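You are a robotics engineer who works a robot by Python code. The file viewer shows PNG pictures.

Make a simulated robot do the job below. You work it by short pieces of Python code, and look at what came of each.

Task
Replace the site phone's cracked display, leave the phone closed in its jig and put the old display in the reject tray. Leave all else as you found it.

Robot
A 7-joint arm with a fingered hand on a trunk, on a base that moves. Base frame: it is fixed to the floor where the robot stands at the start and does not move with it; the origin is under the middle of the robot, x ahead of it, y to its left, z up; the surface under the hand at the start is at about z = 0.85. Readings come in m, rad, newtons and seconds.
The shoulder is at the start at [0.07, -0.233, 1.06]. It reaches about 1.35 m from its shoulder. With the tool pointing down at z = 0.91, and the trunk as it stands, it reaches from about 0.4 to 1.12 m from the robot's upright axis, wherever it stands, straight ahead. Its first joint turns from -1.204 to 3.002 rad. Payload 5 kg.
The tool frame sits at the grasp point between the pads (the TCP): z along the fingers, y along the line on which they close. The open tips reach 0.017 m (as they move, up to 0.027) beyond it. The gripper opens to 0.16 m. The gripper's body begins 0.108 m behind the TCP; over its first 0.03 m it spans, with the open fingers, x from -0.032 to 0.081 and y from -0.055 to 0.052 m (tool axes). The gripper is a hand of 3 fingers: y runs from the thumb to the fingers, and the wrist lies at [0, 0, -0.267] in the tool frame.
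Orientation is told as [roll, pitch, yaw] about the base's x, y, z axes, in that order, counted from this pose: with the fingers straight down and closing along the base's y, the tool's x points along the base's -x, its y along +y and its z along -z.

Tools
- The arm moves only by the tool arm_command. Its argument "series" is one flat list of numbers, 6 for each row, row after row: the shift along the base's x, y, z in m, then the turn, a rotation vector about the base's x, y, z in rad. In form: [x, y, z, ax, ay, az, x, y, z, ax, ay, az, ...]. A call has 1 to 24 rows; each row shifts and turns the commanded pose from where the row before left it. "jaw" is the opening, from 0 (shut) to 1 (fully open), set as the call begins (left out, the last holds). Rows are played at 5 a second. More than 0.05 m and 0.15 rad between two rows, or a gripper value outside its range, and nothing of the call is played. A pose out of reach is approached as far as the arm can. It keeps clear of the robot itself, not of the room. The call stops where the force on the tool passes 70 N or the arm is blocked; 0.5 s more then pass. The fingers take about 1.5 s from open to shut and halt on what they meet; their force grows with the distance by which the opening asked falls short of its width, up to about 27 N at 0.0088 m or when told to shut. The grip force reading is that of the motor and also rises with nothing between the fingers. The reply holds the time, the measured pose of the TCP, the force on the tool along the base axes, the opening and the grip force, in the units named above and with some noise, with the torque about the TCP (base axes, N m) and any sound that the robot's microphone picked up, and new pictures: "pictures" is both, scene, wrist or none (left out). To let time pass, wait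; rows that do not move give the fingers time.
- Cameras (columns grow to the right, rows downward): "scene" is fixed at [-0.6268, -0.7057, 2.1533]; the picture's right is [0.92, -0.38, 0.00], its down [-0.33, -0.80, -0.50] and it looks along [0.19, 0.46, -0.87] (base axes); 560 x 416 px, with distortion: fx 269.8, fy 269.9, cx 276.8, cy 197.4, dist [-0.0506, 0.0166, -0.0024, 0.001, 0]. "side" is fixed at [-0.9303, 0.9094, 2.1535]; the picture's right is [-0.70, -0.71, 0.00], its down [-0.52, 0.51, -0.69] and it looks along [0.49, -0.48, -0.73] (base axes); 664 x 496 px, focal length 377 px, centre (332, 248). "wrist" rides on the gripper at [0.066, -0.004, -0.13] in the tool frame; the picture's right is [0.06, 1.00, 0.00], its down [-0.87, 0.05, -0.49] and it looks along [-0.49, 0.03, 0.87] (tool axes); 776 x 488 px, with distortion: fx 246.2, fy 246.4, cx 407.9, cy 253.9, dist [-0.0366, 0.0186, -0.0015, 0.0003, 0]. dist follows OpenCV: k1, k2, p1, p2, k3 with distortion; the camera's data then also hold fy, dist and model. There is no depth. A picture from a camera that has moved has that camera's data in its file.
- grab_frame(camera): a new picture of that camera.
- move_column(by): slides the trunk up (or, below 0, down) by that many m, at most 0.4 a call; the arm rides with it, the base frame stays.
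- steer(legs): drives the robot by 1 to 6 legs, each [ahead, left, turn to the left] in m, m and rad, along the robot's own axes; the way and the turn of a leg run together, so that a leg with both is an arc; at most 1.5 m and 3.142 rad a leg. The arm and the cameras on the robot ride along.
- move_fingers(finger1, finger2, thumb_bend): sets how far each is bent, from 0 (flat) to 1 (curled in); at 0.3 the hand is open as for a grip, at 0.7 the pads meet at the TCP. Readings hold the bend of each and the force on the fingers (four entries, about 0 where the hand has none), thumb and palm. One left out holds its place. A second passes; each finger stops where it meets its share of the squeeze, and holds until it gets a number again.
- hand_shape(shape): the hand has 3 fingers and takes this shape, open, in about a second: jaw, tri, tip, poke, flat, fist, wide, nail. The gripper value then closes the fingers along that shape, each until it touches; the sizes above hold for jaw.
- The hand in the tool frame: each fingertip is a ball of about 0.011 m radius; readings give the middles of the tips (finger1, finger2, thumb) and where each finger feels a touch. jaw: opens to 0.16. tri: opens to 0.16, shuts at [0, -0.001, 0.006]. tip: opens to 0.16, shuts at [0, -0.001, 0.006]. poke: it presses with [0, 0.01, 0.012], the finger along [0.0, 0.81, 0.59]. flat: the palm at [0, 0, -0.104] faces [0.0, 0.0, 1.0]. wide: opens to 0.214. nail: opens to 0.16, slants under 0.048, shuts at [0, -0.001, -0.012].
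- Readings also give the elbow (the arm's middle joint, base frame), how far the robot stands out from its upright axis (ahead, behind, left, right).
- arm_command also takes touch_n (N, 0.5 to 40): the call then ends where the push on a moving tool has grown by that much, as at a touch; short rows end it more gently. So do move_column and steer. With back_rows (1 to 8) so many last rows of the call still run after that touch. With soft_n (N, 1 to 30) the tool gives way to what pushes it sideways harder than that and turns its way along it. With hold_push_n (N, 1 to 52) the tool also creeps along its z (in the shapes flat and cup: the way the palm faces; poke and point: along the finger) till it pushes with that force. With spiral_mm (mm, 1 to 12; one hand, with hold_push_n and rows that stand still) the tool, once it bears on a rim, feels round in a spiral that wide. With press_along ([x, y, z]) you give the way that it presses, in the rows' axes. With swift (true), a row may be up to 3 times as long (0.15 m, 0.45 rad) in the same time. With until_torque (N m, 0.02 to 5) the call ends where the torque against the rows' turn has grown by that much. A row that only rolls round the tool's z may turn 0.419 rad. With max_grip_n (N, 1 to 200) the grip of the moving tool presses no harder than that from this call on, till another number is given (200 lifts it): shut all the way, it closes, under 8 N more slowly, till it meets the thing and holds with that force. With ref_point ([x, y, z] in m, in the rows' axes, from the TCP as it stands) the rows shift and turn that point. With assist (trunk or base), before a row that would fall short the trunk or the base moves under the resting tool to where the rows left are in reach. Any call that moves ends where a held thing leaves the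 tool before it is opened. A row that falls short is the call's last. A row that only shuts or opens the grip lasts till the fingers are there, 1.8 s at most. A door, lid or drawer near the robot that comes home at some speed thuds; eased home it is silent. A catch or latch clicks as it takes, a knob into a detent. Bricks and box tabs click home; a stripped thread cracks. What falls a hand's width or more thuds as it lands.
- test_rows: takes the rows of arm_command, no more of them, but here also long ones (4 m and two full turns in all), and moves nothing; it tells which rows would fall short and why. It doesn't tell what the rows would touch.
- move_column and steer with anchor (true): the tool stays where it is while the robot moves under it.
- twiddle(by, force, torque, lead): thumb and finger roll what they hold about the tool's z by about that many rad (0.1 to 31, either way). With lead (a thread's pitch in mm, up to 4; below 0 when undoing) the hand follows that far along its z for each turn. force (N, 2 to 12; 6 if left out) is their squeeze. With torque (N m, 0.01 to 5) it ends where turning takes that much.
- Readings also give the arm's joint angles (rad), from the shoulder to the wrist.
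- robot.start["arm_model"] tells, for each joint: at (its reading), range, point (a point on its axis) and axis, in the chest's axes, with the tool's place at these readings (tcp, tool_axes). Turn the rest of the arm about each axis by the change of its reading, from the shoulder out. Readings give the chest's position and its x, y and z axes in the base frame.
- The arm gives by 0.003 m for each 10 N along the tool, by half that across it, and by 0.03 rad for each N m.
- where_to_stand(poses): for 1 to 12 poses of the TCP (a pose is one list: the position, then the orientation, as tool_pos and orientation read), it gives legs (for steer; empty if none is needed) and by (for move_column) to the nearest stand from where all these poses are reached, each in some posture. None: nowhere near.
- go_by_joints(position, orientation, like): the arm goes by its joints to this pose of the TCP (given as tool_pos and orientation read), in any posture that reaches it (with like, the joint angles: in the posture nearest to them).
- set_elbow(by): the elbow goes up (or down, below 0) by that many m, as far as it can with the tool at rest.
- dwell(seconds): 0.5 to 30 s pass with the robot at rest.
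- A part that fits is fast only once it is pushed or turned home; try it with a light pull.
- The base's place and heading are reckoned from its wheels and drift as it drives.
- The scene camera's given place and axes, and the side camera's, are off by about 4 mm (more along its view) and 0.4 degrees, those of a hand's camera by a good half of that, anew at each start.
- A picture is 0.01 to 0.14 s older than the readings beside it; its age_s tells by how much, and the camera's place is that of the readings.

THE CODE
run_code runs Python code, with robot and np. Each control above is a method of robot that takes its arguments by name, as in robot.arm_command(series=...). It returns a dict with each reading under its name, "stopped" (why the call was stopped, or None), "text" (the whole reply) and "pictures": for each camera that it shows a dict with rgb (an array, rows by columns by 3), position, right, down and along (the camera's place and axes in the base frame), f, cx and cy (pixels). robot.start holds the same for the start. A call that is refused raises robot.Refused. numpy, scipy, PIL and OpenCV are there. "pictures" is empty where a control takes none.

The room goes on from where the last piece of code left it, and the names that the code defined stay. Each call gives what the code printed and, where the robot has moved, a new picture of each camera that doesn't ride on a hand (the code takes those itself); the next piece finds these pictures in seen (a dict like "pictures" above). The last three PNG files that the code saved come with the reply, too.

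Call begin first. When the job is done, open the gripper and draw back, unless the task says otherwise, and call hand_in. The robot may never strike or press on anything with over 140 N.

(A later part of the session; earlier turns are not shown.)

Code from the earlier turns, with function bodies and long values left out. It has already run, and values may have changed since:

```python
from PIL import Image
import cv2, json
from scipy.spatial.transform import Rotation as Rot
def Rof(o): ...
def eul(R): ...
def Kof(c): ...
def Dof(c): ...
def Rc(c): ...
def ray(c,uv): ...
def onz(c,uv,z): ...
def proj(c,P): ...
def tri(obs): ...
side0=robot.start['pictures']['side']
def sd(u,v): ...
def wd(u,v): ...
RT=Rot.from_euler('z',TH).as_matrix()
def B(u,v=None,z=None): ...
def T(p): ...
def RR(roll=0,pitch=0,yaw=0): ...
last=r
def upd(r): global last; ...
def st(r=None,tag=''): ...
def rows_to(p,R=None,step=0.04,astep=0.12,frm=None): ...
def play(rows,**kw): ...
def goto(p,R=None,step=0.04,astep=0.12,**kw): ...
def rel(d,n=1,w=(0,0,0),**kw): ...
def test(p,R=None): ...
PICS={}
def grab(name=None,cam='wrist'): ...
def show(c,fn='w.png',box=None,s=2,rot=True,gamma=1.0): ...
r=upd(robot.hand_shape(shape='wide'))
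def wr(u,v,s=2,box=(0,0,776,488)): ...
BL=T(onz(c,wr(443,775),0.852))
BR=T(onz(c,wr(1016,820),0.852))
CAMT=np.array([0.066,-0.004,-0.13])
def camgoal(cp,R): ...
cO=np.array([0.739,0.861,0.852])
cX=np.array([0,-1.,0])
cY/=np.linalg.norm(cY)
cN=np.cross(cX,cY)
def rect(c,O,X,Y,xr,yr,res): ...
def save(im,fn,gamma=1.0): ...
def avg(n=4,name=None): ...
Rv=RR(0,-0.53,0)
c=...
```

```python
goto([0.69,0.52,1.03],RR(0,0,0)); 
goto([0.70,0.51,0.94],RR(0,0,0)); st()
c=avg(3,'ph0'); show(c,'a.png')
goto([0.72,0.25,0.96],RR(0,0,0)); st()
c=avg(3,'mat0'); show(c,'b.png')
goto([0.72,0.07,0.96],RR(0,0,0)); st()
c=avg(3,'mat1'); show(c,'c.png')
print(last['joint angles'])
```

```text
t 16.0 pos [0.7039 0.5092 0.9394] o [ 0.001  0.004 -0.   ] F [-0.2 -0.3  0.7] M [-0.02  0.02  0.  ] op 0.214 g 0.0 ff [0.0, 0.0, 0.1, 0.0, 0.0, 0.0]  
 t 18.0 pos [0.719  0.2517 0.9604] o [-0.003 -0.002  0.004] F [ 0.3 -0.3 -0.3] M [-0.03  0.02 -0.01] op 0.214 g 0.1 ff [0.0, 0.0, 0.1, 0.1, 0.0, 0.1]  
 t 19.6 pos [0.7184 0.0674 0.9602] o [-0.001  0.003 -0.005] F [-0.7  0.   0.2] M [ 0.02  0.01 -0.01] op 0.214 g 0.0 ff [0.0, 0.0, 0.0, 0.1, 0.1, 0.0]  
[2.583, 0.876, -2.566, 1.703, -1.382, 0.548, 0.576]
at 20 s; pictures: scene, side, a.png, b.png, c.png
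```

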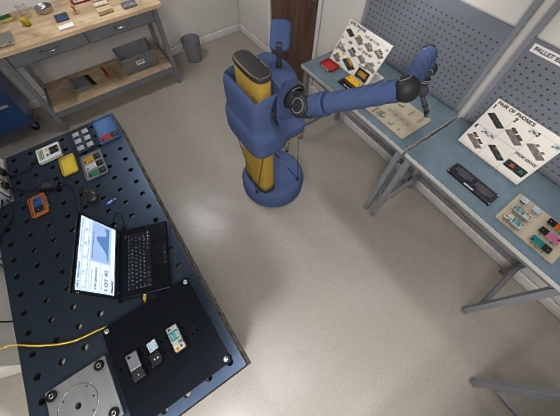

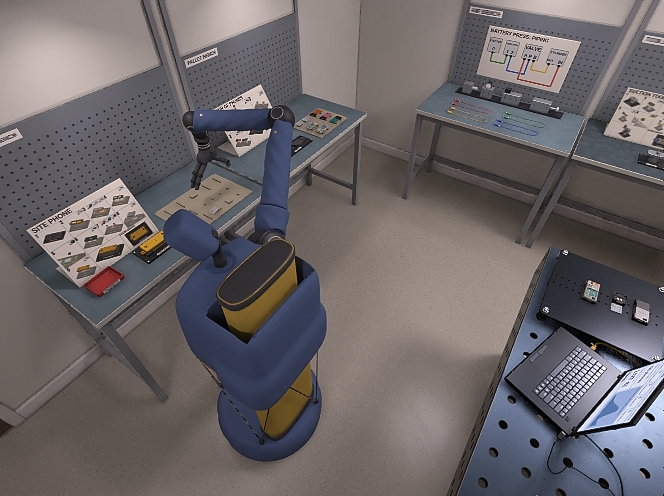

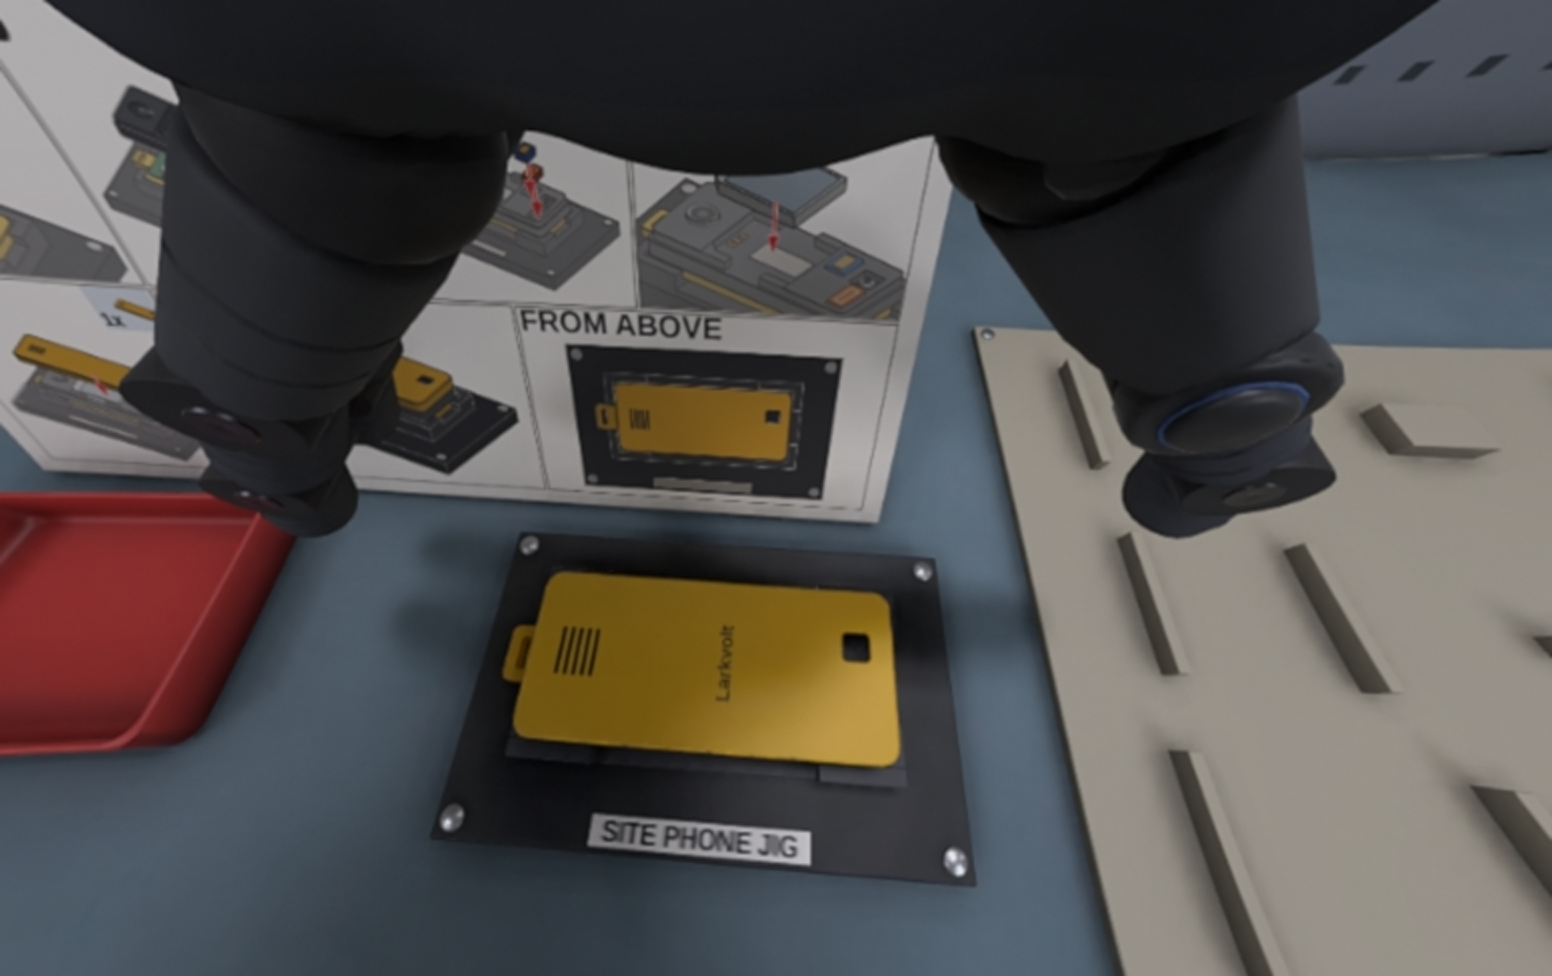

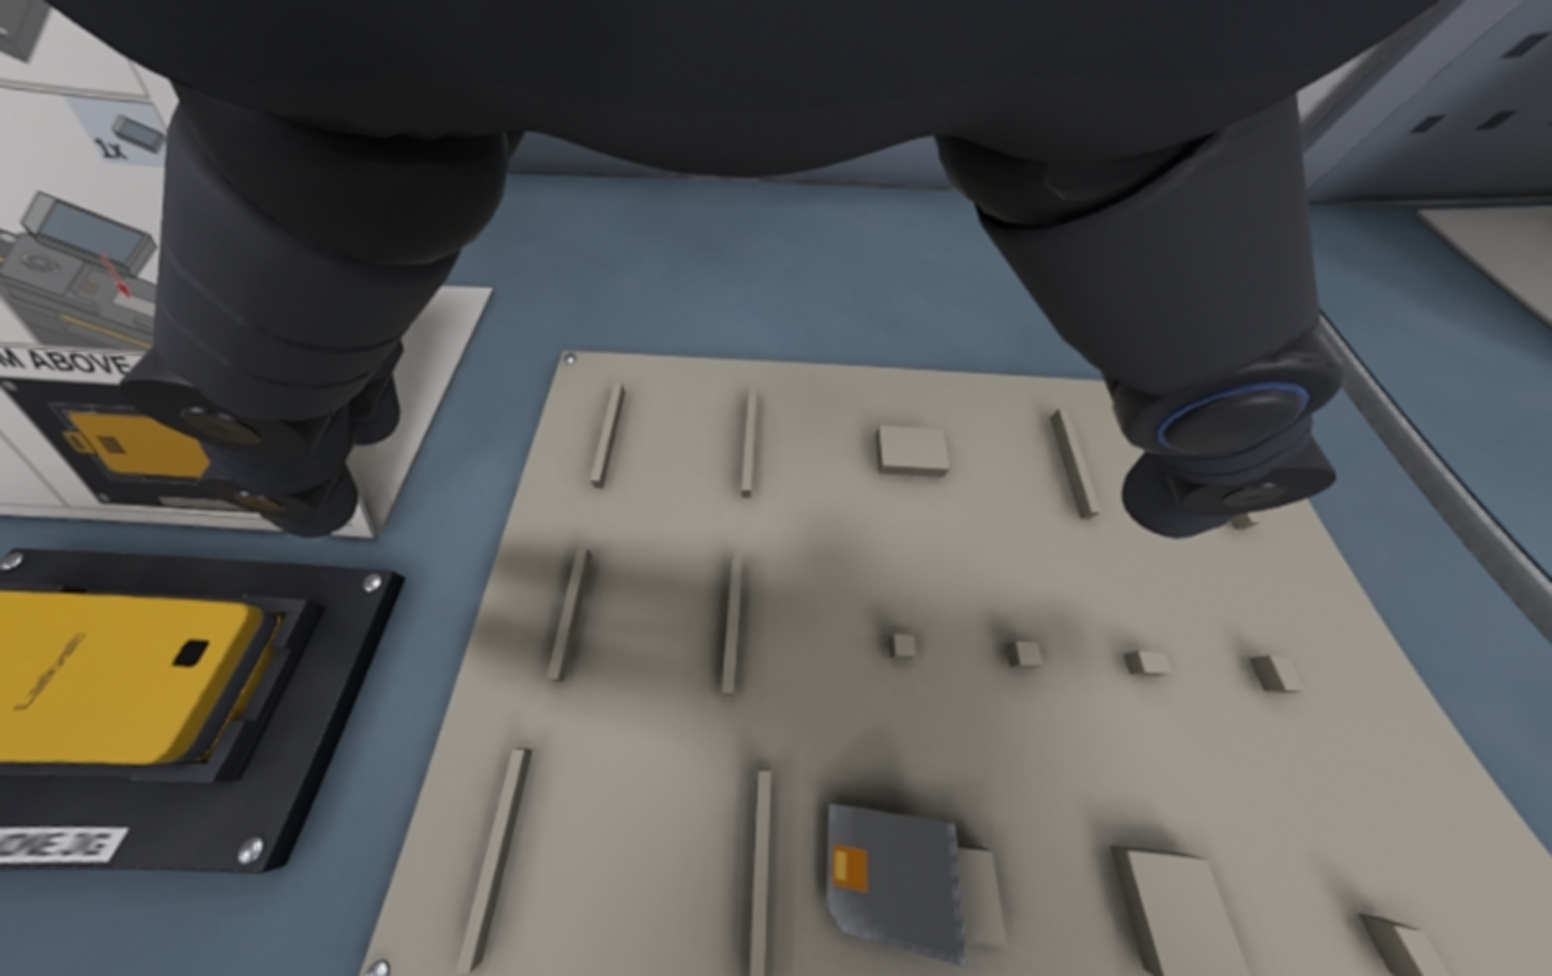

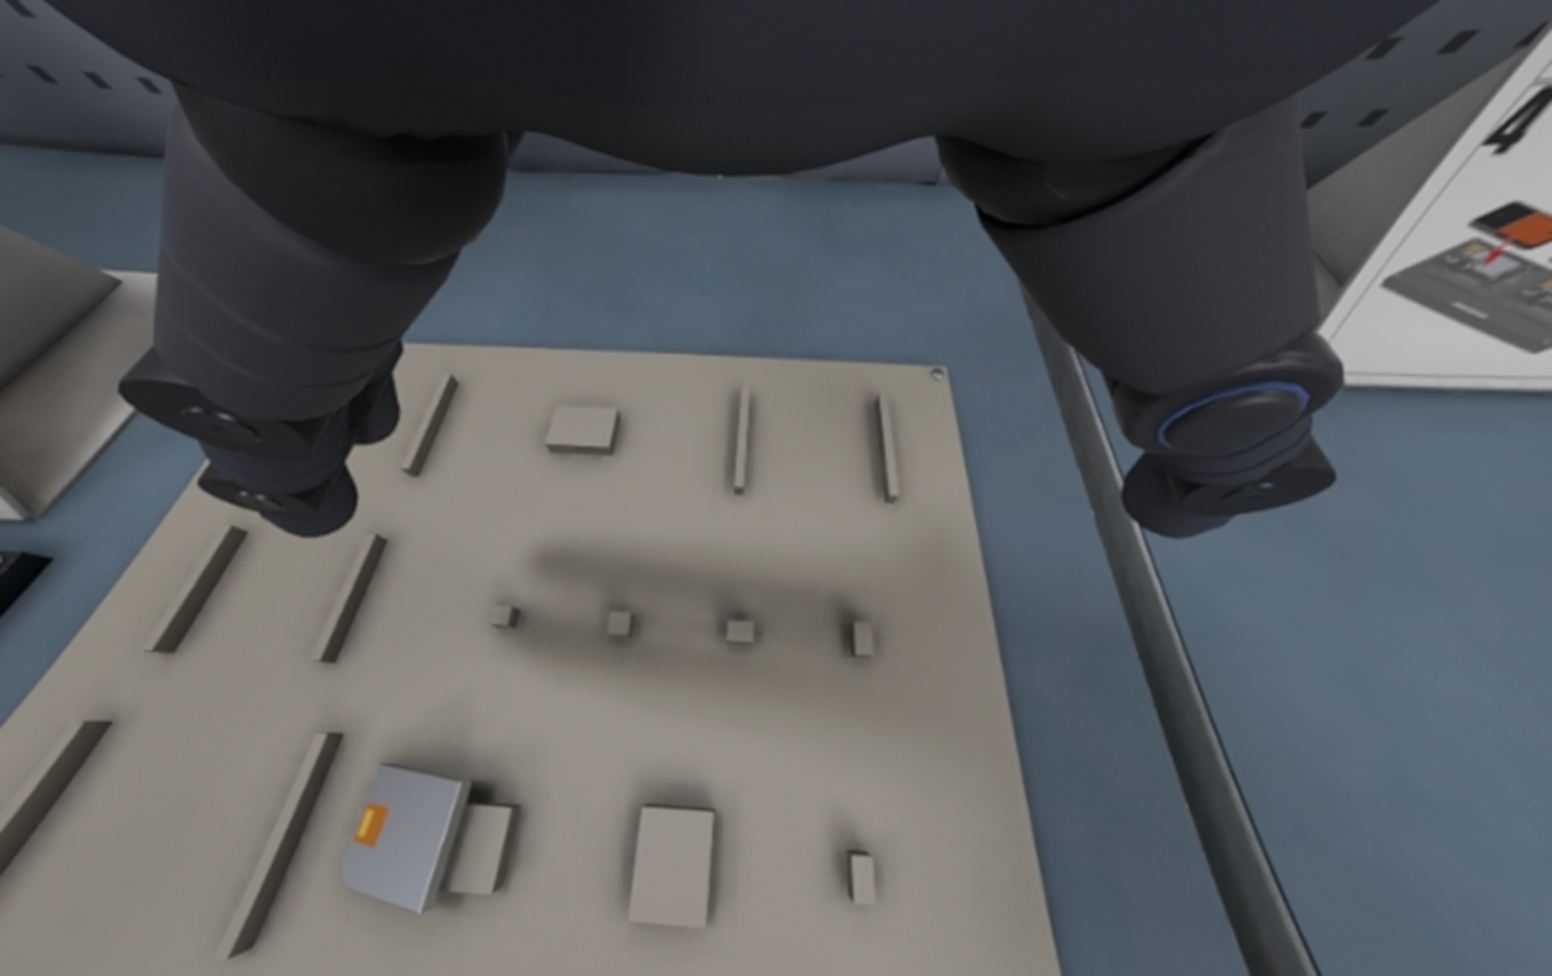

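```python
def avg(n=4,name=None):
    cs=[grab() for i in range(n)]
    c=dict(cs[-1]); c['rgb']=np.mean([x['rgb'] for x in cs],0).astype(np.float32)
    for k in ('position','right','down','along'): c[k]=np.mean([x[k] for x in cs],0)
    c['spread']=np.std([x['position'] for x in cs],0)
    c['last']=last
    if name: PICS[name]=c
    return c
def settle(t=0.5): return upd(robot.dwell(seconds=t))
goto([0.66,0.3,1.0],RR(0,0,0))
goto([0.655,0.50,0.935],RR(0,-0.75,0)); settle(); st(); print(last['joint angles'])
c=avg(4,'ph1'); show(c,'a.png',box=(240,60,600,330),s=4); print(c['spread'])
print(test([0.64,0.5,0.99],RR(0,0,np.pi/2)))
```

```text
 t 25.2 pos [0.6563 0.5024 0.9343] o [-0.001 -0.746 -0.002] F [0.3 0.8 0.5] M [-0.    0.03 -0.02] op 0.214 g 0.0 ff [0.1, 0.0, 0.1, 0.1, 0.0, 0.0]  
[2.456, 0.442, -2.136, 2.468, -1.15, -0.3, 1.927]
[0. 0. 0.]
every row is in reach
fingertips at the last pose, as now bent (base frame): [[0.414, 0.576, 1.0], [0.408, 0.605, 1.001], [0.644, 0.638, 1.006]]
at 25 s; pictures: scene, side, a.png
```

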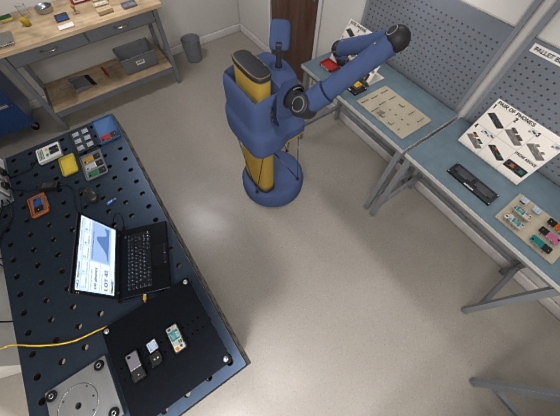

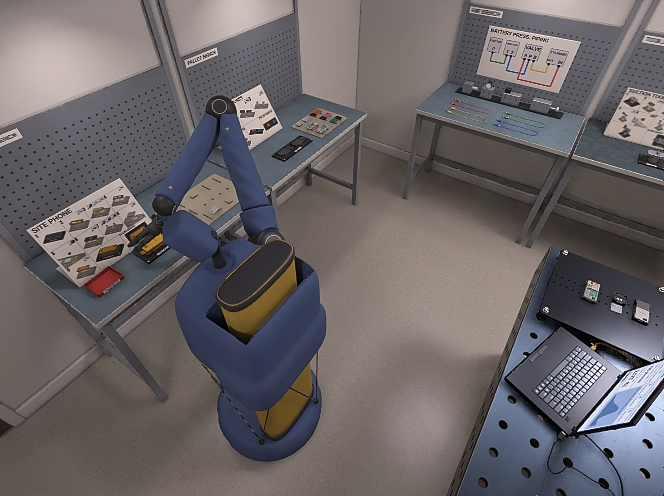

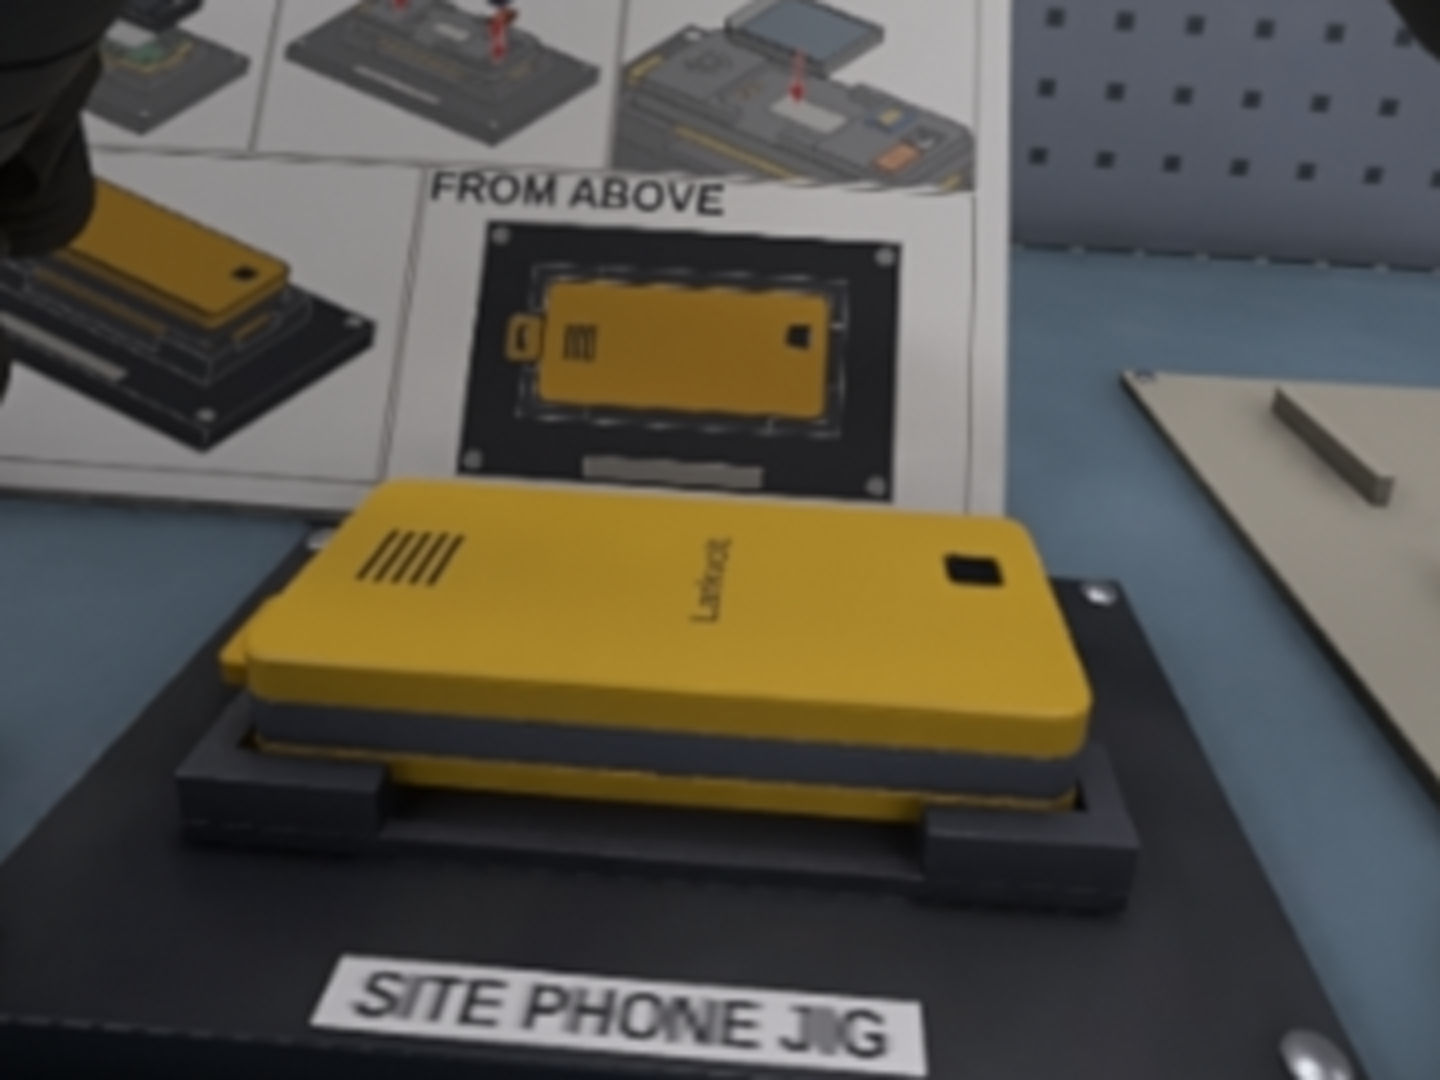

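```python
a=grab();b=grab(); print('same frames',np.abs(a['rgb'].astype(int)-b['rgb']).mean(), a['age_s'],b['age_s'])
views=[([0.66,0.50,0.99],(0,0,0)),([0.66,0.53,0.96],(0,0,0.6)),([0.64,0.55,0.975],(0,0,1.2)),([0.64,0.56,0.96],(0,0,np.pi/2)),([0.63,0.50,0.96],(0,0,np.pi/2))]
for i,(p_,o) in enumerate(views):
    goto(p_,RR(*o)); settle(); st(); print(last['joint angles'])
    c=avg(3,f'cal{i}')
show(PICS['cal3'],'a.png');show(PICS['cal4'],'b.png')
```

```text
same frames 0.8116338516139936 0.104 0.104
 t 28.2 pos [0.6594 0.4982 0.9889] o [-0.    -0.003 -0.003] F [0.4 0.2 0.2] M [-0.01  0.01  0.  ] op 0.214 g 0.0 ff [0.0, 0.1, 0.0, 0.0, 0.0, 0.0]  
[2.45, 0.48, -2.121, 1.995, -1.175, 0.649, 1.436]
 t 30.6 pos [0.66   0.5292 0.96  ] o [-0.002  0.001  0.602] F [-0.7  0.2 -0.2] M [-0.01 -0.01  0.01] op 0.214 g 0.0 ff [0.1, 0.1, 0.0, 0.0, 0.0, 0.0]  
[2.433, 0.419, -2.149, 2.004, -1.087, 0.623, 0.911]
 t 32.6 pos [0.6385 0.5497 0.976 ] o [0.003 0.    1.199] F [-0.5  0.5  0.4] M [ 0.01 -0.01 -0.04] op 0.214 g 0.0 ff [0.0, 0.0, 0.0, 0.0, 0.0, 0.1]  
[2.487, 0.386, -2.162, 2.028, -1.028, 0.665, 0.374]
 t 34.4 pos [0.6412 0.5614 0.96  ] o [ 0.001 -0.002  1.571] F [ 0.3 -0.3  0.5] M [-0.   -0.01  0.01] op 0.214 g 0.0 ff [0.1, 0.1, 0.0, 0.0, 0.1, 0.0]  
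[2.491, 0.353, -2.199, 2.032, -0.967, 0.651, 0.037]
 t 35.7 pos [0.6297 0.5009 0.961 ] o [ 0.    -0.001  1.572] F [-0.7  0.  -0.5] M [ 0.02  0.02 -0.01] op 0.214 g 0.1 ff [0.0, 0.1, 0.0, 0.0, 0.1, 0.0]  
[2.494, 0.468, -2.196, 2.091, -1.044, 0.623, -0.037]
at 36 s; pictures: scene, side, a.png, b.png
```

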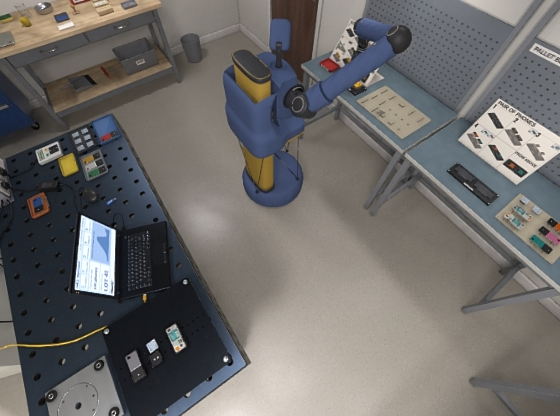

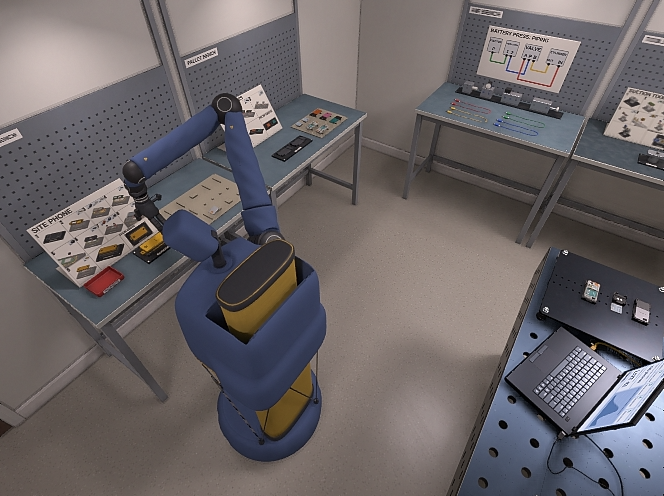

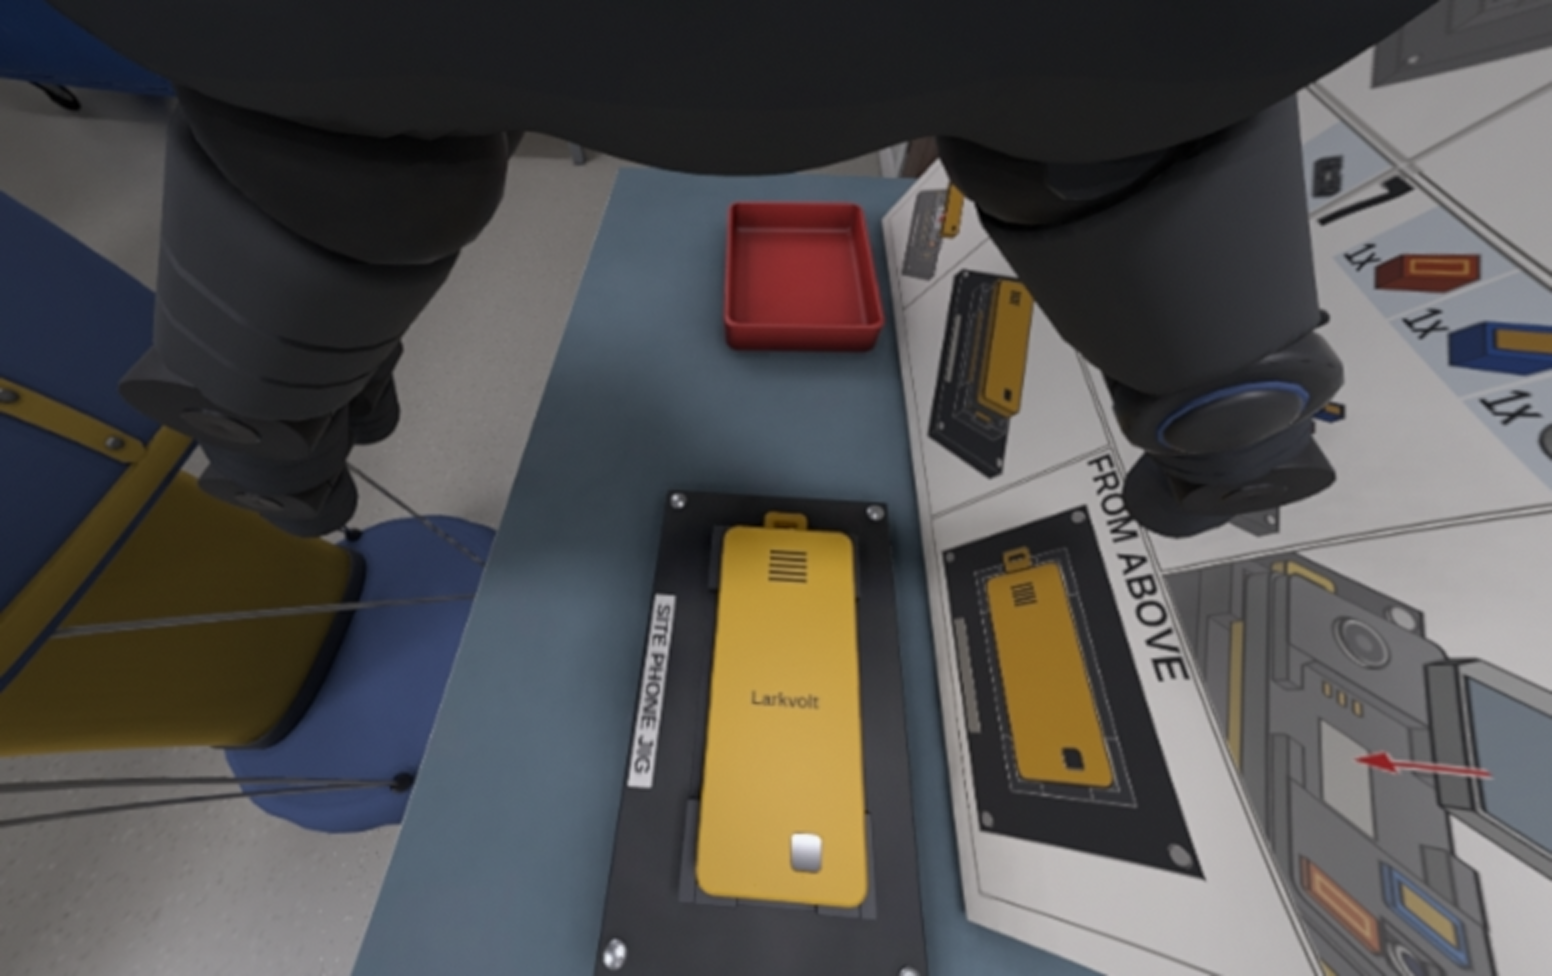

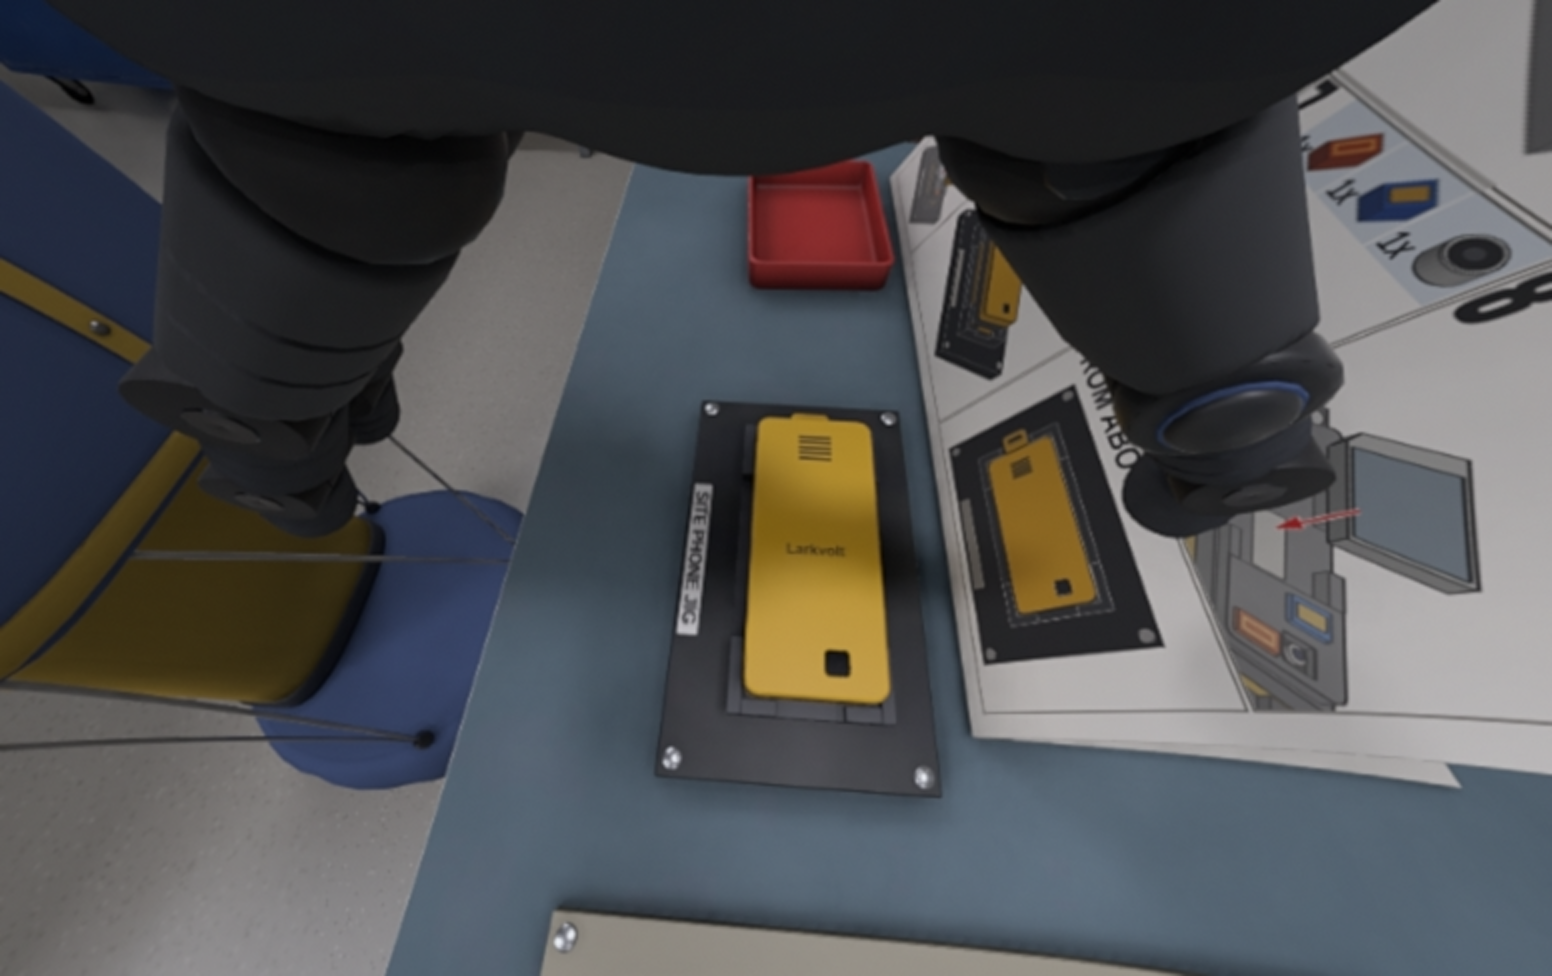

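```python
for k,c in PICS.items():
    if 'last' in c:
        Rt=Rof(c['last']['orientation']); pt=np.array(c['last']['tool_pos'])
        print(k,(np.array(c['position'])-pt)@Rt, Rot.from_matrix(Rt.T@Rc(c).T).as_rotvec())
P_=PICS
F={}
F['hole']=[(P_['ph0'],wr(855,647)),(P_['cal3'],wr(806,852)),(P_['cal4'],wr(837,663)),(P_['ph1'],wr(974,570,4,(240,60,600,330)))]
F['grille']=[(P_['ph0'],wr(578,651)),(P_['cal3'],wr(788,566)),(P_['cal4'],wr(814,447)),(P_['ph1'],wr(411,557,4,(240,60,600,330)))]
F['sFL']=[(P_['ph0'],wr(529,544)),(P_['cal3'],wr(876,513)),(P_['cal4'],wr(889,418))]
F['sFR']=[(P_['ph0'],wr(923,571)),(P_['cal4'],wr(924,776)),(P_['mat0'],wr(372,582))]
F['sNL']=[(P_['ph0'],wr(452,818)),(P_['cal3'],wr(678,500)),(P_['cal4'],wr(711,409))]
F['sNR']=[(P_['ph0'],wr(955,862)),(P_['cal3'],wr(614,954)),(P_['cal4'],wr(671,758)),(P_['mat0'],wr(250,850))]
F['labL']=[(P_['ph0'],wr(587,847)),(P_['cal3'],wr(656,595)),(P_['cal4'],wr(695,484))]
for k,o in F.items():
    P,e=tri(o); print(k,T(P),np.round(e,2))
```

```text
ph1 [ 0.0646 -0.0049 -0.1301] [-0.4105 -0.3867  1.4712]
cal0 [ 0.0647 -0.0049 -0.1298] [-0.4117 -0.3881  1.4714]
cal1 [ 0.0668 -0.0042 -0.1303] [-0.4137 -0.3891  1.4738]
cal2 [ 0.0661 -0.0056 -0.1295] [-0.4116 -0.3879  1.4711]
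cal3 [ 0.0662 -0.0041 -0.1306] [-0.4102 -0.3879  1.4718]
cal4 [ 0.0658 -0.0048 -0.1298] [-0.4128 -0.3871  1.4743]
hole [0.6705 0.4645 0.8907] [2.5  1.85 1.73 0.95]
grille [0.6633 0.5606 0.891 ] [2.92 1.28 1.33 0.35]
sFL [0.7105 0.6011 0.8619] [2.14 0.74 1.23]
sFR [0.7096 0.4263 0.8578] [2.08 3.26 1.08]
sNL [0.6095 0.6013 0.8625] [2.63 1.09 0.94]
sNR [0.6071 0.4272 0.857 ] [3.22 0.76 2.26 0.74]
labL [0.6052 0.5521 0.864 ] [3.38 1.04 1.3 ]
at 36 s; pictures: none, as the robot has not moved
```

```python
from scipy.optimize import least_squares
from scipy.ndimage import gaussian_filter
KK=(246.2,246.4,407.9,253.9); DD=np.array([-0.0366,0.0186,-0.0015,0.0003,0.])
def pcam(Q):
    x=Q[...,0]/Q[...,2]; y=Q[...,1]/Q[...,2]; k1,k2,p1,p2,k3=DD
    r2=x*x+y*y; g=1+k1*r2+k2*r2**2
    return np.stack([KK[0]*(x*g+2*p1*x*y+p2*(r2+2*x*x))+KK[2],KK[1]*(y*g+p1*(r2+2*y*y)+2*p2*x*y)+KK[3]],-1)
# poses below are (R,t) of the camera in the table frame, R columns = right, down, along
def rawpose(c): return (RT.T@Rc(c).T, T(c['position']))
HE=np.zeros(6)
def apply(pose,d): 
    R,t=pose; return (R@Rot.from_rotvec(d[3:]).as_matrix(), t+R@d[:3])
def pose_of(c): return c['pose'] if 'pose' in c else apply(rawpose(c),HE)
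def PJ(pose,P): return pcam((np.asarray(P,float)-pose[1])@pose[0])
def RAY(pose,uv):
    n=cv2.undistortPoints(np.array([[uv]],float),np.array([[KK[0],0,KK[2]],[0,KK[1],KK[3]],[0,0,1]]),DD)[0,0]
    d=pose[0]@np.array([n[0],n[1],1]); return pose[1],d/np.linalg.norm(d)
def ONZ(c,uv,z):
    o,d=RAY(pose_of(c),uv); return o+d*(z-o[2])/d[2]
def TRI(obs):
    A=np.zeros((3,3));b=np.zeros(3)
    for c,uv in obs:
        o,d=RAY(pose_of(c),uv); M=np.eye(3)-np.outer(d,d); A+=M; b+=M@o
    P=np.linalg.solve(A,b)
    return P,np.round([float(np.linalg.norm(PJ(pose_of(c),P)-uv)) for c,uv in obs],2)
def gray(c):
    if 'g' not in c: c['g']=np.asarray(c['rgb'],np.float32).mean(2)
    return c['g']
def patch(img,pose,P,X,Y,nx,ny,res):
    gx,gy=np.meshgrid(np.arange(-nx,nx+1)*res,np.arange(-ny,ny+1)*res)
    W=np.asarray(P)+gx[...,None]*np.asarray(X)+gy[...,None]*np.asarray(Y)
    Q=(W-pose[1])@pose[0]
    uv=pcam(Q).astype(np.float32)
    ok=Q[...,2].min()>0.02 and uv[...,0].min()>1 and uv[...,0].max()<774 and uv[...,1].min()>1 and uv[...,1].max()<486 and (np.hypot(Q[...,0],Q[...,1])/Q[...,2]).max()<2.0
    return cv2.remap(img,uv[...,0],uv[...,1],cv2.INTER_CUBIC),ok
def match(f,c,pose=None,srch=0.004,thr=0.85):
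    pose=pose or pose_of(c); res=f['res']; n=f['n']; m=int(srch/res)
    nrm=np.cross(f['X'],f['Y']); d=pose[1]-f['P']
    if abs(nrm@d)/np.linalg.norm(d)<0.3: return None
    tp,_=patch(gray(f['ref']),pose_of(f['ref']),f['P'],f['X'],f['Y'],n,n,res)
    _,ok=patch(gray(c),pose,f['P'],f['X'],f['Y'],n,n,res)
    if not ok: return None
    im,_=patch(gray(c),pose,f['P'],f['X'],f['Y'],n+m,n+m,res)
    s=cv2.matchTemplate(gaussian_filter(im,1),gaussian_filter(tp,1),cv2.TM_CCOEFF_NORMED)
    j,i=np.unravel_index(s.argmax(),s.shape)
    if s[j,i]<thr or i in(0,2*m) or j in (0,2*m): return None
    g=np.array([s[j,i+1]-s[j,i-1],s[j+1,i]-s[j-1,i]])/2
    H=np.array([[s[j,i+1]+s[j,i-1]-2*s[j,i],(s[j+1,i+1]+s[j-1,i-1]-s[j+1,i-1]-s[j-1,i+1])/4],[0,s[j+1,i]+s[j-1,i]-2*s[j,i]]]);H[1,0]=H[0,1]
    o=-np.linalg.solve(H,g)
    if np.abs(o).max()>1.5: return None
    W=f['P']+(i+o[0]-m)*res*f['X']+(j+o[1]-m)*res*f['Y']
    return PJ(pose,W),float(s[j,i])
EX=np.array([1.,0,0]);EY=np.array([0,1.,0]);EZ=np.array([0,0,1.])
def top(c,z,ur,vr,res=0.0002,pose=None):
    # view from above as the robot stands: up = +u, left = +v
    us=np.arange(ur[1],ur[0],-res); vs=np.arange(vr[1],vr[0],-res)
    gv,gu=np.meshgrid(vs,us); W=np.stack([gu,gv,np.full_like(gu,z)],-1)
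    uv=PJ(pose or pose_of(c),W).astype(np.float32)
    return cv2.remap(np.asarray(c['rgb'],np.float32),uv[...,0],uv[...,1],cv2.INTER_CUBIC)
FE=[]
def addf(name,ref,P,X,Y,hs,res=0.0003):
    FE.append(dict(name=name,ref=ref,P=np.array(P,float),X=np.array(X),Y=np.array(Y),n=int(hs/res),res=res,uv=PJ(pose_of(ref),P)))
# card features
for ref,xr in ((PICS['card2'],(0.215,0.415)),(PICS['card1'],(0.01,0.21))):
    im=rect(ref,cO,cX,cY,xr,(0.005,0.23),0.0005).mean(2)
    pts=cv2.goodFeaturesToTrack(im,40,0.03,30,blockSize=15)[:,0]
    for x,y in pts: addf('card',ref,cO+(xr[0]+x*0.0005)*cX+(0.23-y*0.0005)*cY,cX,cY,0.008,0.0004)
c=PICS['ph0']
for nm,uv,z,hs in [('lab',(597,830),0.860,0.007),('lab',(660,838),0.860,0.007),('lab',(730,842),0.860,0.007),('lab',(800,848),0.860,0.007),
    ('sFL',(529,544),0.861,0.005),('sFR',(923,571),0.861,0.005),('sNL',(452,818),0.861,0.005),('sNR',(955,862),0.861,0.005),
    ('cov',(855,647),0.891,0.007),('cov',(578,651),0.891,0.010),('cov',(725,685),0.891,0.005),('cov',(727,640),0.891,0.005)]:
    addf(nm,c,ONZ(c,wr(*uv),z),EX,EY,hs)
VN=['card0','card1','card2','ph0','ph1','mat0','cal0','cal1','cal2','cal3','cal4']
def BA(VN,srch=0.005,fixHE=False):
    global HE
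    obs=[]
    for vi,v in enumerate(VN):
        for fi,f in enumerate(FE):
            if f['ref'] is PICS[v]: obs.append((vi,fi,*f['uv'])); continue
            m=match(f,PICS[v],srch=srch)
            if m: obs.append((vi,fi,*m[0]))
    obs=np.array(obs); vi=obs[:,0].astype(int); fi=obs[:,1].astype(int)
    nv=len(VN); P0=np.array([f['P'] for f in FE]); raw=[rawpose(PICS[v]) for v in VN]
    sg=np.array([PICS[v].get('sig',1.0) for v in VN])
    def un(x): return x[:6]*1e-3,x[6:6+6*nv].reshape(nv,6)*1e-3,P0+x[6+6*nv:].reshape(-1,3)*1e-3
    def rp(x):
        he,dv,P=un(x); ps=[apply(apply(raw[i],dv[i]),he) for i in range(nv)]
        Rs=np.array([p[0] for p in ps]); ts=np.array([p[1] for p in ps])
        return pcam(np.einsum('ni,nij->nj',P[fi]-ts[vi],Rs[vi]))-obs[:,2:],ps
    def res(x):
        he,dv,P=un(x); e=rp(x)[0]/0.15
        e=e/(1+(e**2).sum(1,keepdims=True)/4)**0.35
        return np.concatenate([e.ravel(),(dv/np.array([5e-4]*3+[1.5e-3]*3)/sg[:,None]).ravel(),(he-HE)/1e-6 if fixHE else he/np.array([3e-3]*3+[5e-3]*3),(P-P0).ravel()/0.02])
    x0=np.zeros(6+6*nv+P0.size); x0[:6]=HE*1e3
    s=least_squares(res,x0,max_nfev=30)
    HE,dv,P=un(s.x); e,ps=rp(s.x); e=np.linalg.norm(e,axis=1)
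    for i,v in enumerate(VN): PICS[v]['pose']=ps[i]; print(v,(vi==i).sum(),'med',np.round(np.median(e[vi==i]),2) if (vi==i).any() else None,np.round(dv[i]*1e3,2))
    for i,f in enumerate(FE): f['P']=P[i]; f['cnt']=int(((fi==i)&(e<0.5)).sum())
    C=np.linalg.inv(s.jac.T@s.jac)
    print('HE',HE*1e3,'+-',np.sqrt(np.diag(C))[:6])
for v in ('card0','card1','card2','ph0','mat0'): PICS[v]['sig']=3.0
BA(VN); BA(VN,0.002)
for f in FE:
    if f['name']!='card': print(f['name'],f['P'],f['cnt'])
```

```text
card0 86 med 0.07 [-0.51 -0.4   0.1  -1.16  0.64 -1.47]
card1 61 med 0.05 [-0.75  0.14  0.82 -0.79 -2.85 -2.79]
card2 62 med 0.05 [-0.08  0.09 -1.35 -1.35  1.7   0.38]
ph0 39 med 0.08 [-0.09  1.11 -0.27 -0.29  0.59 -1.13]
ph1 55 med 0.07 [-0.18 -0.54 -0.12 -0.5  -0.78  0.33]
mat0 5 med 0.05 [ 0.67  0.89 -0.72 -1.14  0.35  2.48]
cal0 39 med 0.08 [-0.23  0.12 -0.56  0.74 -0.64  1.68]
cal1 41 med 0.05 [0.24 0.57 0.92 0.47 0.02 0.15]
cal2 41 med 0.07 [ 0.21  0.26  0.41 -0.05  0.36 -0.25]
cal3 37 med 0.07 [-0.48 -0.19 -0.18  0.33  0.66 -0.2 ]
cal4 34 med 0.09 [ 0.55 -0.38 -0.39 -0.52  0.6  -1.58]
HE [ 0.9088  1.3405 -2.8475 -0.5869  2.9369 -1.7719] +- [0.3598 0.5877 0.7458 1.0325 1.4287 1.5693]
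card0 86 med 0.08 [-0.52 -0.47  0.29 -1.22  0.48 -1.46]
card1 62 med 0.05 [-1.12  0.15  0.72 -0.07 -2.16 -2.45]
card2 63 med 0.08 [-0.02  0.05 -1.42 -1.5   1.73  0.44]
ph0 39 med 0.09 [-0.06  0.82 -0.48 -0.37  0.57 -1.2 ]
ph1 56 med 0.07 [-0.19 -0.34  0.04 -0.72 -0.73  0.37]
mat0 10 med 0.07 [ 0.71  1.29 -0.52  0.15  1.32  1.74]
cal0 39 med 0.07 [-0.2  -0.08 -0.69  0.87 -0.67  1.62]
cal1 41 med 0.06 [0.28 0.46 0.82 0.51 0.09 0.17]
cal2 41 med 0.07 [ 0.2   0.23  0.39 -0.11  0.45 -0.2 ]
cal3 37 med 0.09 [-0.49 -0.16 -0.17  0.23  0.6  -0.2 ]
cal4 34 med 0.08 [ 0.54 -0.27 -0.32 -0.48  0.34 -1.63]
HE [ 1.0756  1.814  -3.2555 -0.4045  3.258  -2.2761] +- [0.3573 0.5863 0.7448 1.0277 1.4105 1.5511]
lab [0.6077 0.5517 0.8629] 7
lab [0.6069 0.5293 0.863 ] 7
lab [0.6075 0.5049 0.8629] 7
lab [0.6074 0.4807 0.8629] 8
sFL [0.7096 0.6032 0.863 ] 7
sFR [0.709  0.4272 0.8632] 7
sNL [0.6073 0.6041 0.8618] 6
sNR [0.6069 0.4277 0.8622] 5
cov [0.6698 0.4649 0.8918] 6
cov [0.6623 0.562  0.8921] 6
cov [0.6549 0.5098 0.8922] 8
cov [0.6694 0.5101 0.8922] 9
at 36 s; pictures: none, as the robot has not moved
```

```python
# nominal mount as the camera's given place implies it
_m=[(Rof(c['last']['orientation']),np.array(c['last']['tool_pos']),c) for c in PICS.values() if 'last' in c]
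MR=Rot.from_matrix([Rt.T@Rc(c).T for Rt,pt,c in _m]).mean().as_matrix()
MT=np.mean([(np.array(c['position'])-pt)@Rt for Rt,pt,c in _m],0); print(MT)
def meas(n=4):
    rs=[settle(0.5) for i in range(n)]
    return (RT.T@Rot.from_matrix([Rof(r['orientation']) for r in rs]).mean().as_matrix(), T(np.mean([r['tool_pos'] for r in rs],0)))
def look(name=None,n=4):
    cs=[];rs=[]
    settle(0.5)
    for i in range(n):
        rs.append(settle(0.5)); cs.append(grab())
    c=dict(cs[-1]); c['rgb']=np.mean([x['rgb'] for x in cs],0).astype(np.float32)
    for k in ('position','right','down','along'): c[k]=np.mean([x[k] for x in cs],0)
    c['tool']=(RT.T@Rot.from_matrix([Rof(r['orientation']) for r in rs]).mean().as_matrix(), T(np.mean([r['tool_pos'] for r in rs],0)))
    c['sd']=(np.std([x['position'] for x in cs],0),np.std([r['tool_pos'] for r in rs],0),np.std([r['orientation'] for r in rs],0))
    c['F']=T(np.mean([r['contact_force'] for r in rs],0)); c['tips']=np.mean([r['fingertips'] for r in rs],0)
    c['last']=last; c['sig']=1/np.sqrt(n)
    if name: PICS[name]=c
    return c
views=[([0.64,0.56,0.945],(0,0,1.75)),([0.62,0.50,1.02],(0,0,2.2)),([0.63,0.47,0.95],(0,-0.4,1.57)),([0.65,0.44,0.95],(0,0,1.57)),([0.67,0.50,0.94],(0,0,0.5)),([0.69,0.52,0.935],(0,0,0)),([0.67,0.50,0.96],(0,0,-0.7)),([0.66,0.50,0.94],(0,-0.6,0))]
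for i,(p_,o) in enumerate(views):
    goto(p_,RR(*o)); c=look(f'k{i}',8); st(); print(last['joint angles'],np.array(c['sd'])*1e3)
    Rt,pt=c['tool']; Rr,tr=rawpose(c); print('  mount',(tr-pt)@Rt,Rot.from_matrix(MR.T@Rt.T@Rr).as_rotvec())
```

```text
[ 0.0657 -0.0048 -0.13  ]
 t 41.0 pos [0.6409 0.5591 0.9435] o [-0.003  0.003  1.751] F [-0.1  0.   0.4] M [ 0.01 -0.01  0.01] op 0.214 g 0.1 ff [0.0, 0.0, 0.0, 0.0, 0.0, 0.0]  
[2.445, 0.367, -2.166, 2.042, -1.004, 0.609, -0.143] [[0.     0.0331 0.0331]
 [0.2315 0.2646 0.0661]
 [0.     0.     0.    ]]
  mount [ 0.0656 -0.0047 -0.1302] [0.0031 0.0023 0.0013]
 t 46.9 pos [0.6209 0.5008 1.0188] o [0.004 0.002 2.198] F [-0.3 -0.1  0. ] M [-0.01  0.04  0.  ] op 0.214 g 0.1 ff [0.0, 0.0, 0.1, 0.0, 0.1, 0.1]  
[2.571, 0.466, -2.175, 2.058, -1.093, 0.73, -0.703] [[0.   0.05 0.  ]
 [0.   0.   0.  ]
 [0.   0.   0.  ]]
  mount [ 0.0672 -0.004  -0.1314] [-0.0014  0.0024 -0.0001]
 t 53.2 pos [0.6305 0.4689 0.9515] o [-0.004 -0.408  1.576] F [-0.1 -0.2 -0.3] M [-0.01  0.02 -0.01] op 0.214 g 0.0 ff [0.1, 0.1, 0.1, 0.0, 0.0, 0.0]  
[2.379, 0.834, -2.119, 2.152, -0.904, 0.567, -0.12] [[0.0781 0.1323 0.0992]
 [0.3307 0.2315 0.0599]
 [0.     0.     0.    ]]
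  mount [ 0.0663 -0.0039 -0.1295] [ 0.0003 -0.0004  0.0016]
 t 59.0 pos [0.6497 0.4404 0.9505] o [0.002 0.004 1.569] F [ 1.1 -0.8 -0.3] M [-0.02  0.    0.  ] op 0.214 g 0.1 ff [0.0, 0.1, 0.0, 0.0, 0.0, 0.1]  
[2.457, 0.565, -2.206, 2.072, -1.143, 0.585, -0.171] [[0.     0.     0.05  ]
 [0.     0.0331 0.    ]
 [0.     0.     0.    ]]
  mount [ 0.0681 -0.0048 -0.1285] [-0.0006 -0.0016 -0.0005]
 t 65.8 pos [0.669  0.4984 0.9401] o [-0.005  0.003  0.496] F [ 0.2 -0.1  0.6] M [ 0.02  0.03 -0.03] op 0.214 g 0.0 ff [0.1, 0.0, 0.1, 0.0, 0.1, 0.0]  
[2.346, 0.492, -2.086, 2.004, -1.196, 0.559, 0.944] [[0.     0.     0.    ]
 [0.     0.0331 0.0331]
 [0.6614 0.     0.    ]]
  mount [ 0.0668 -0.004  -0.1302] [-0.0002  0.0023  0.0011]
 t 71.8 pos [0.6898 0.518  0.9346] o [ 0.     0.    -0.003] F [-0.4 -0.  -0.1] M [0.04 0.   0.01] op 0.214 g 0.2 ff [0.1, 0.0, 0.0, 0.0, 0.0, 0.0]  
[2.297, 0.461, -2.053, 1.943, -1.218, 0.546, 1.428] [[0.     0.     0.0433]
 [0.     0.     0.    ]
 [0.866  0.     0.    ]]
  mount [ 0.0655 -0.0024 -0.13  ] [0.0005 0.0015 0.0001]
 t 78.0 pos [0.6697 0.5016 0.9598] o [ 0.001 -0.006 -0.697] F [0.2 0.5 1. ] M [-0.01 -0.01  0.  ] op 0.214 g 0.0 ff [0.1, 0.0, 0.0, 0.0, 0.0, 0.1]  
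[2.342, 0.503, -2.039, 1.988, -1.244, 0.571, 2.121] [[0.     0.     0.    ]
 [0.0484 0.     0.    ]
 [0.     0.     0.    ]]
  mount [ 0.066  -0.0043 -0.1309] [0.0017 0.0045 0.0024]
 t 84.5 pos [0.6612 0.501  0.9403] o [-0.002 -0.595 -0.002] F [-0.2  0.2 -0.9] M [-0.   -0.02  0.03] op 0.214 g 0.1 ff [0.0, 0.0, 0.1, 0.1, 0.1, 0.0]  
[2.424, 0.508, -2.073, 2.379, -1.157, -0.106, 1.796] [[0.     0.     0.    ]
 [0.     0.     0.0331]
 [0.     0.     0.    ]]
  mount [ 0.0657 -0.0034 -0.1299] [-0.0005 -0.0029 -0.0005]
at 85 s; pictures: scene, side
```

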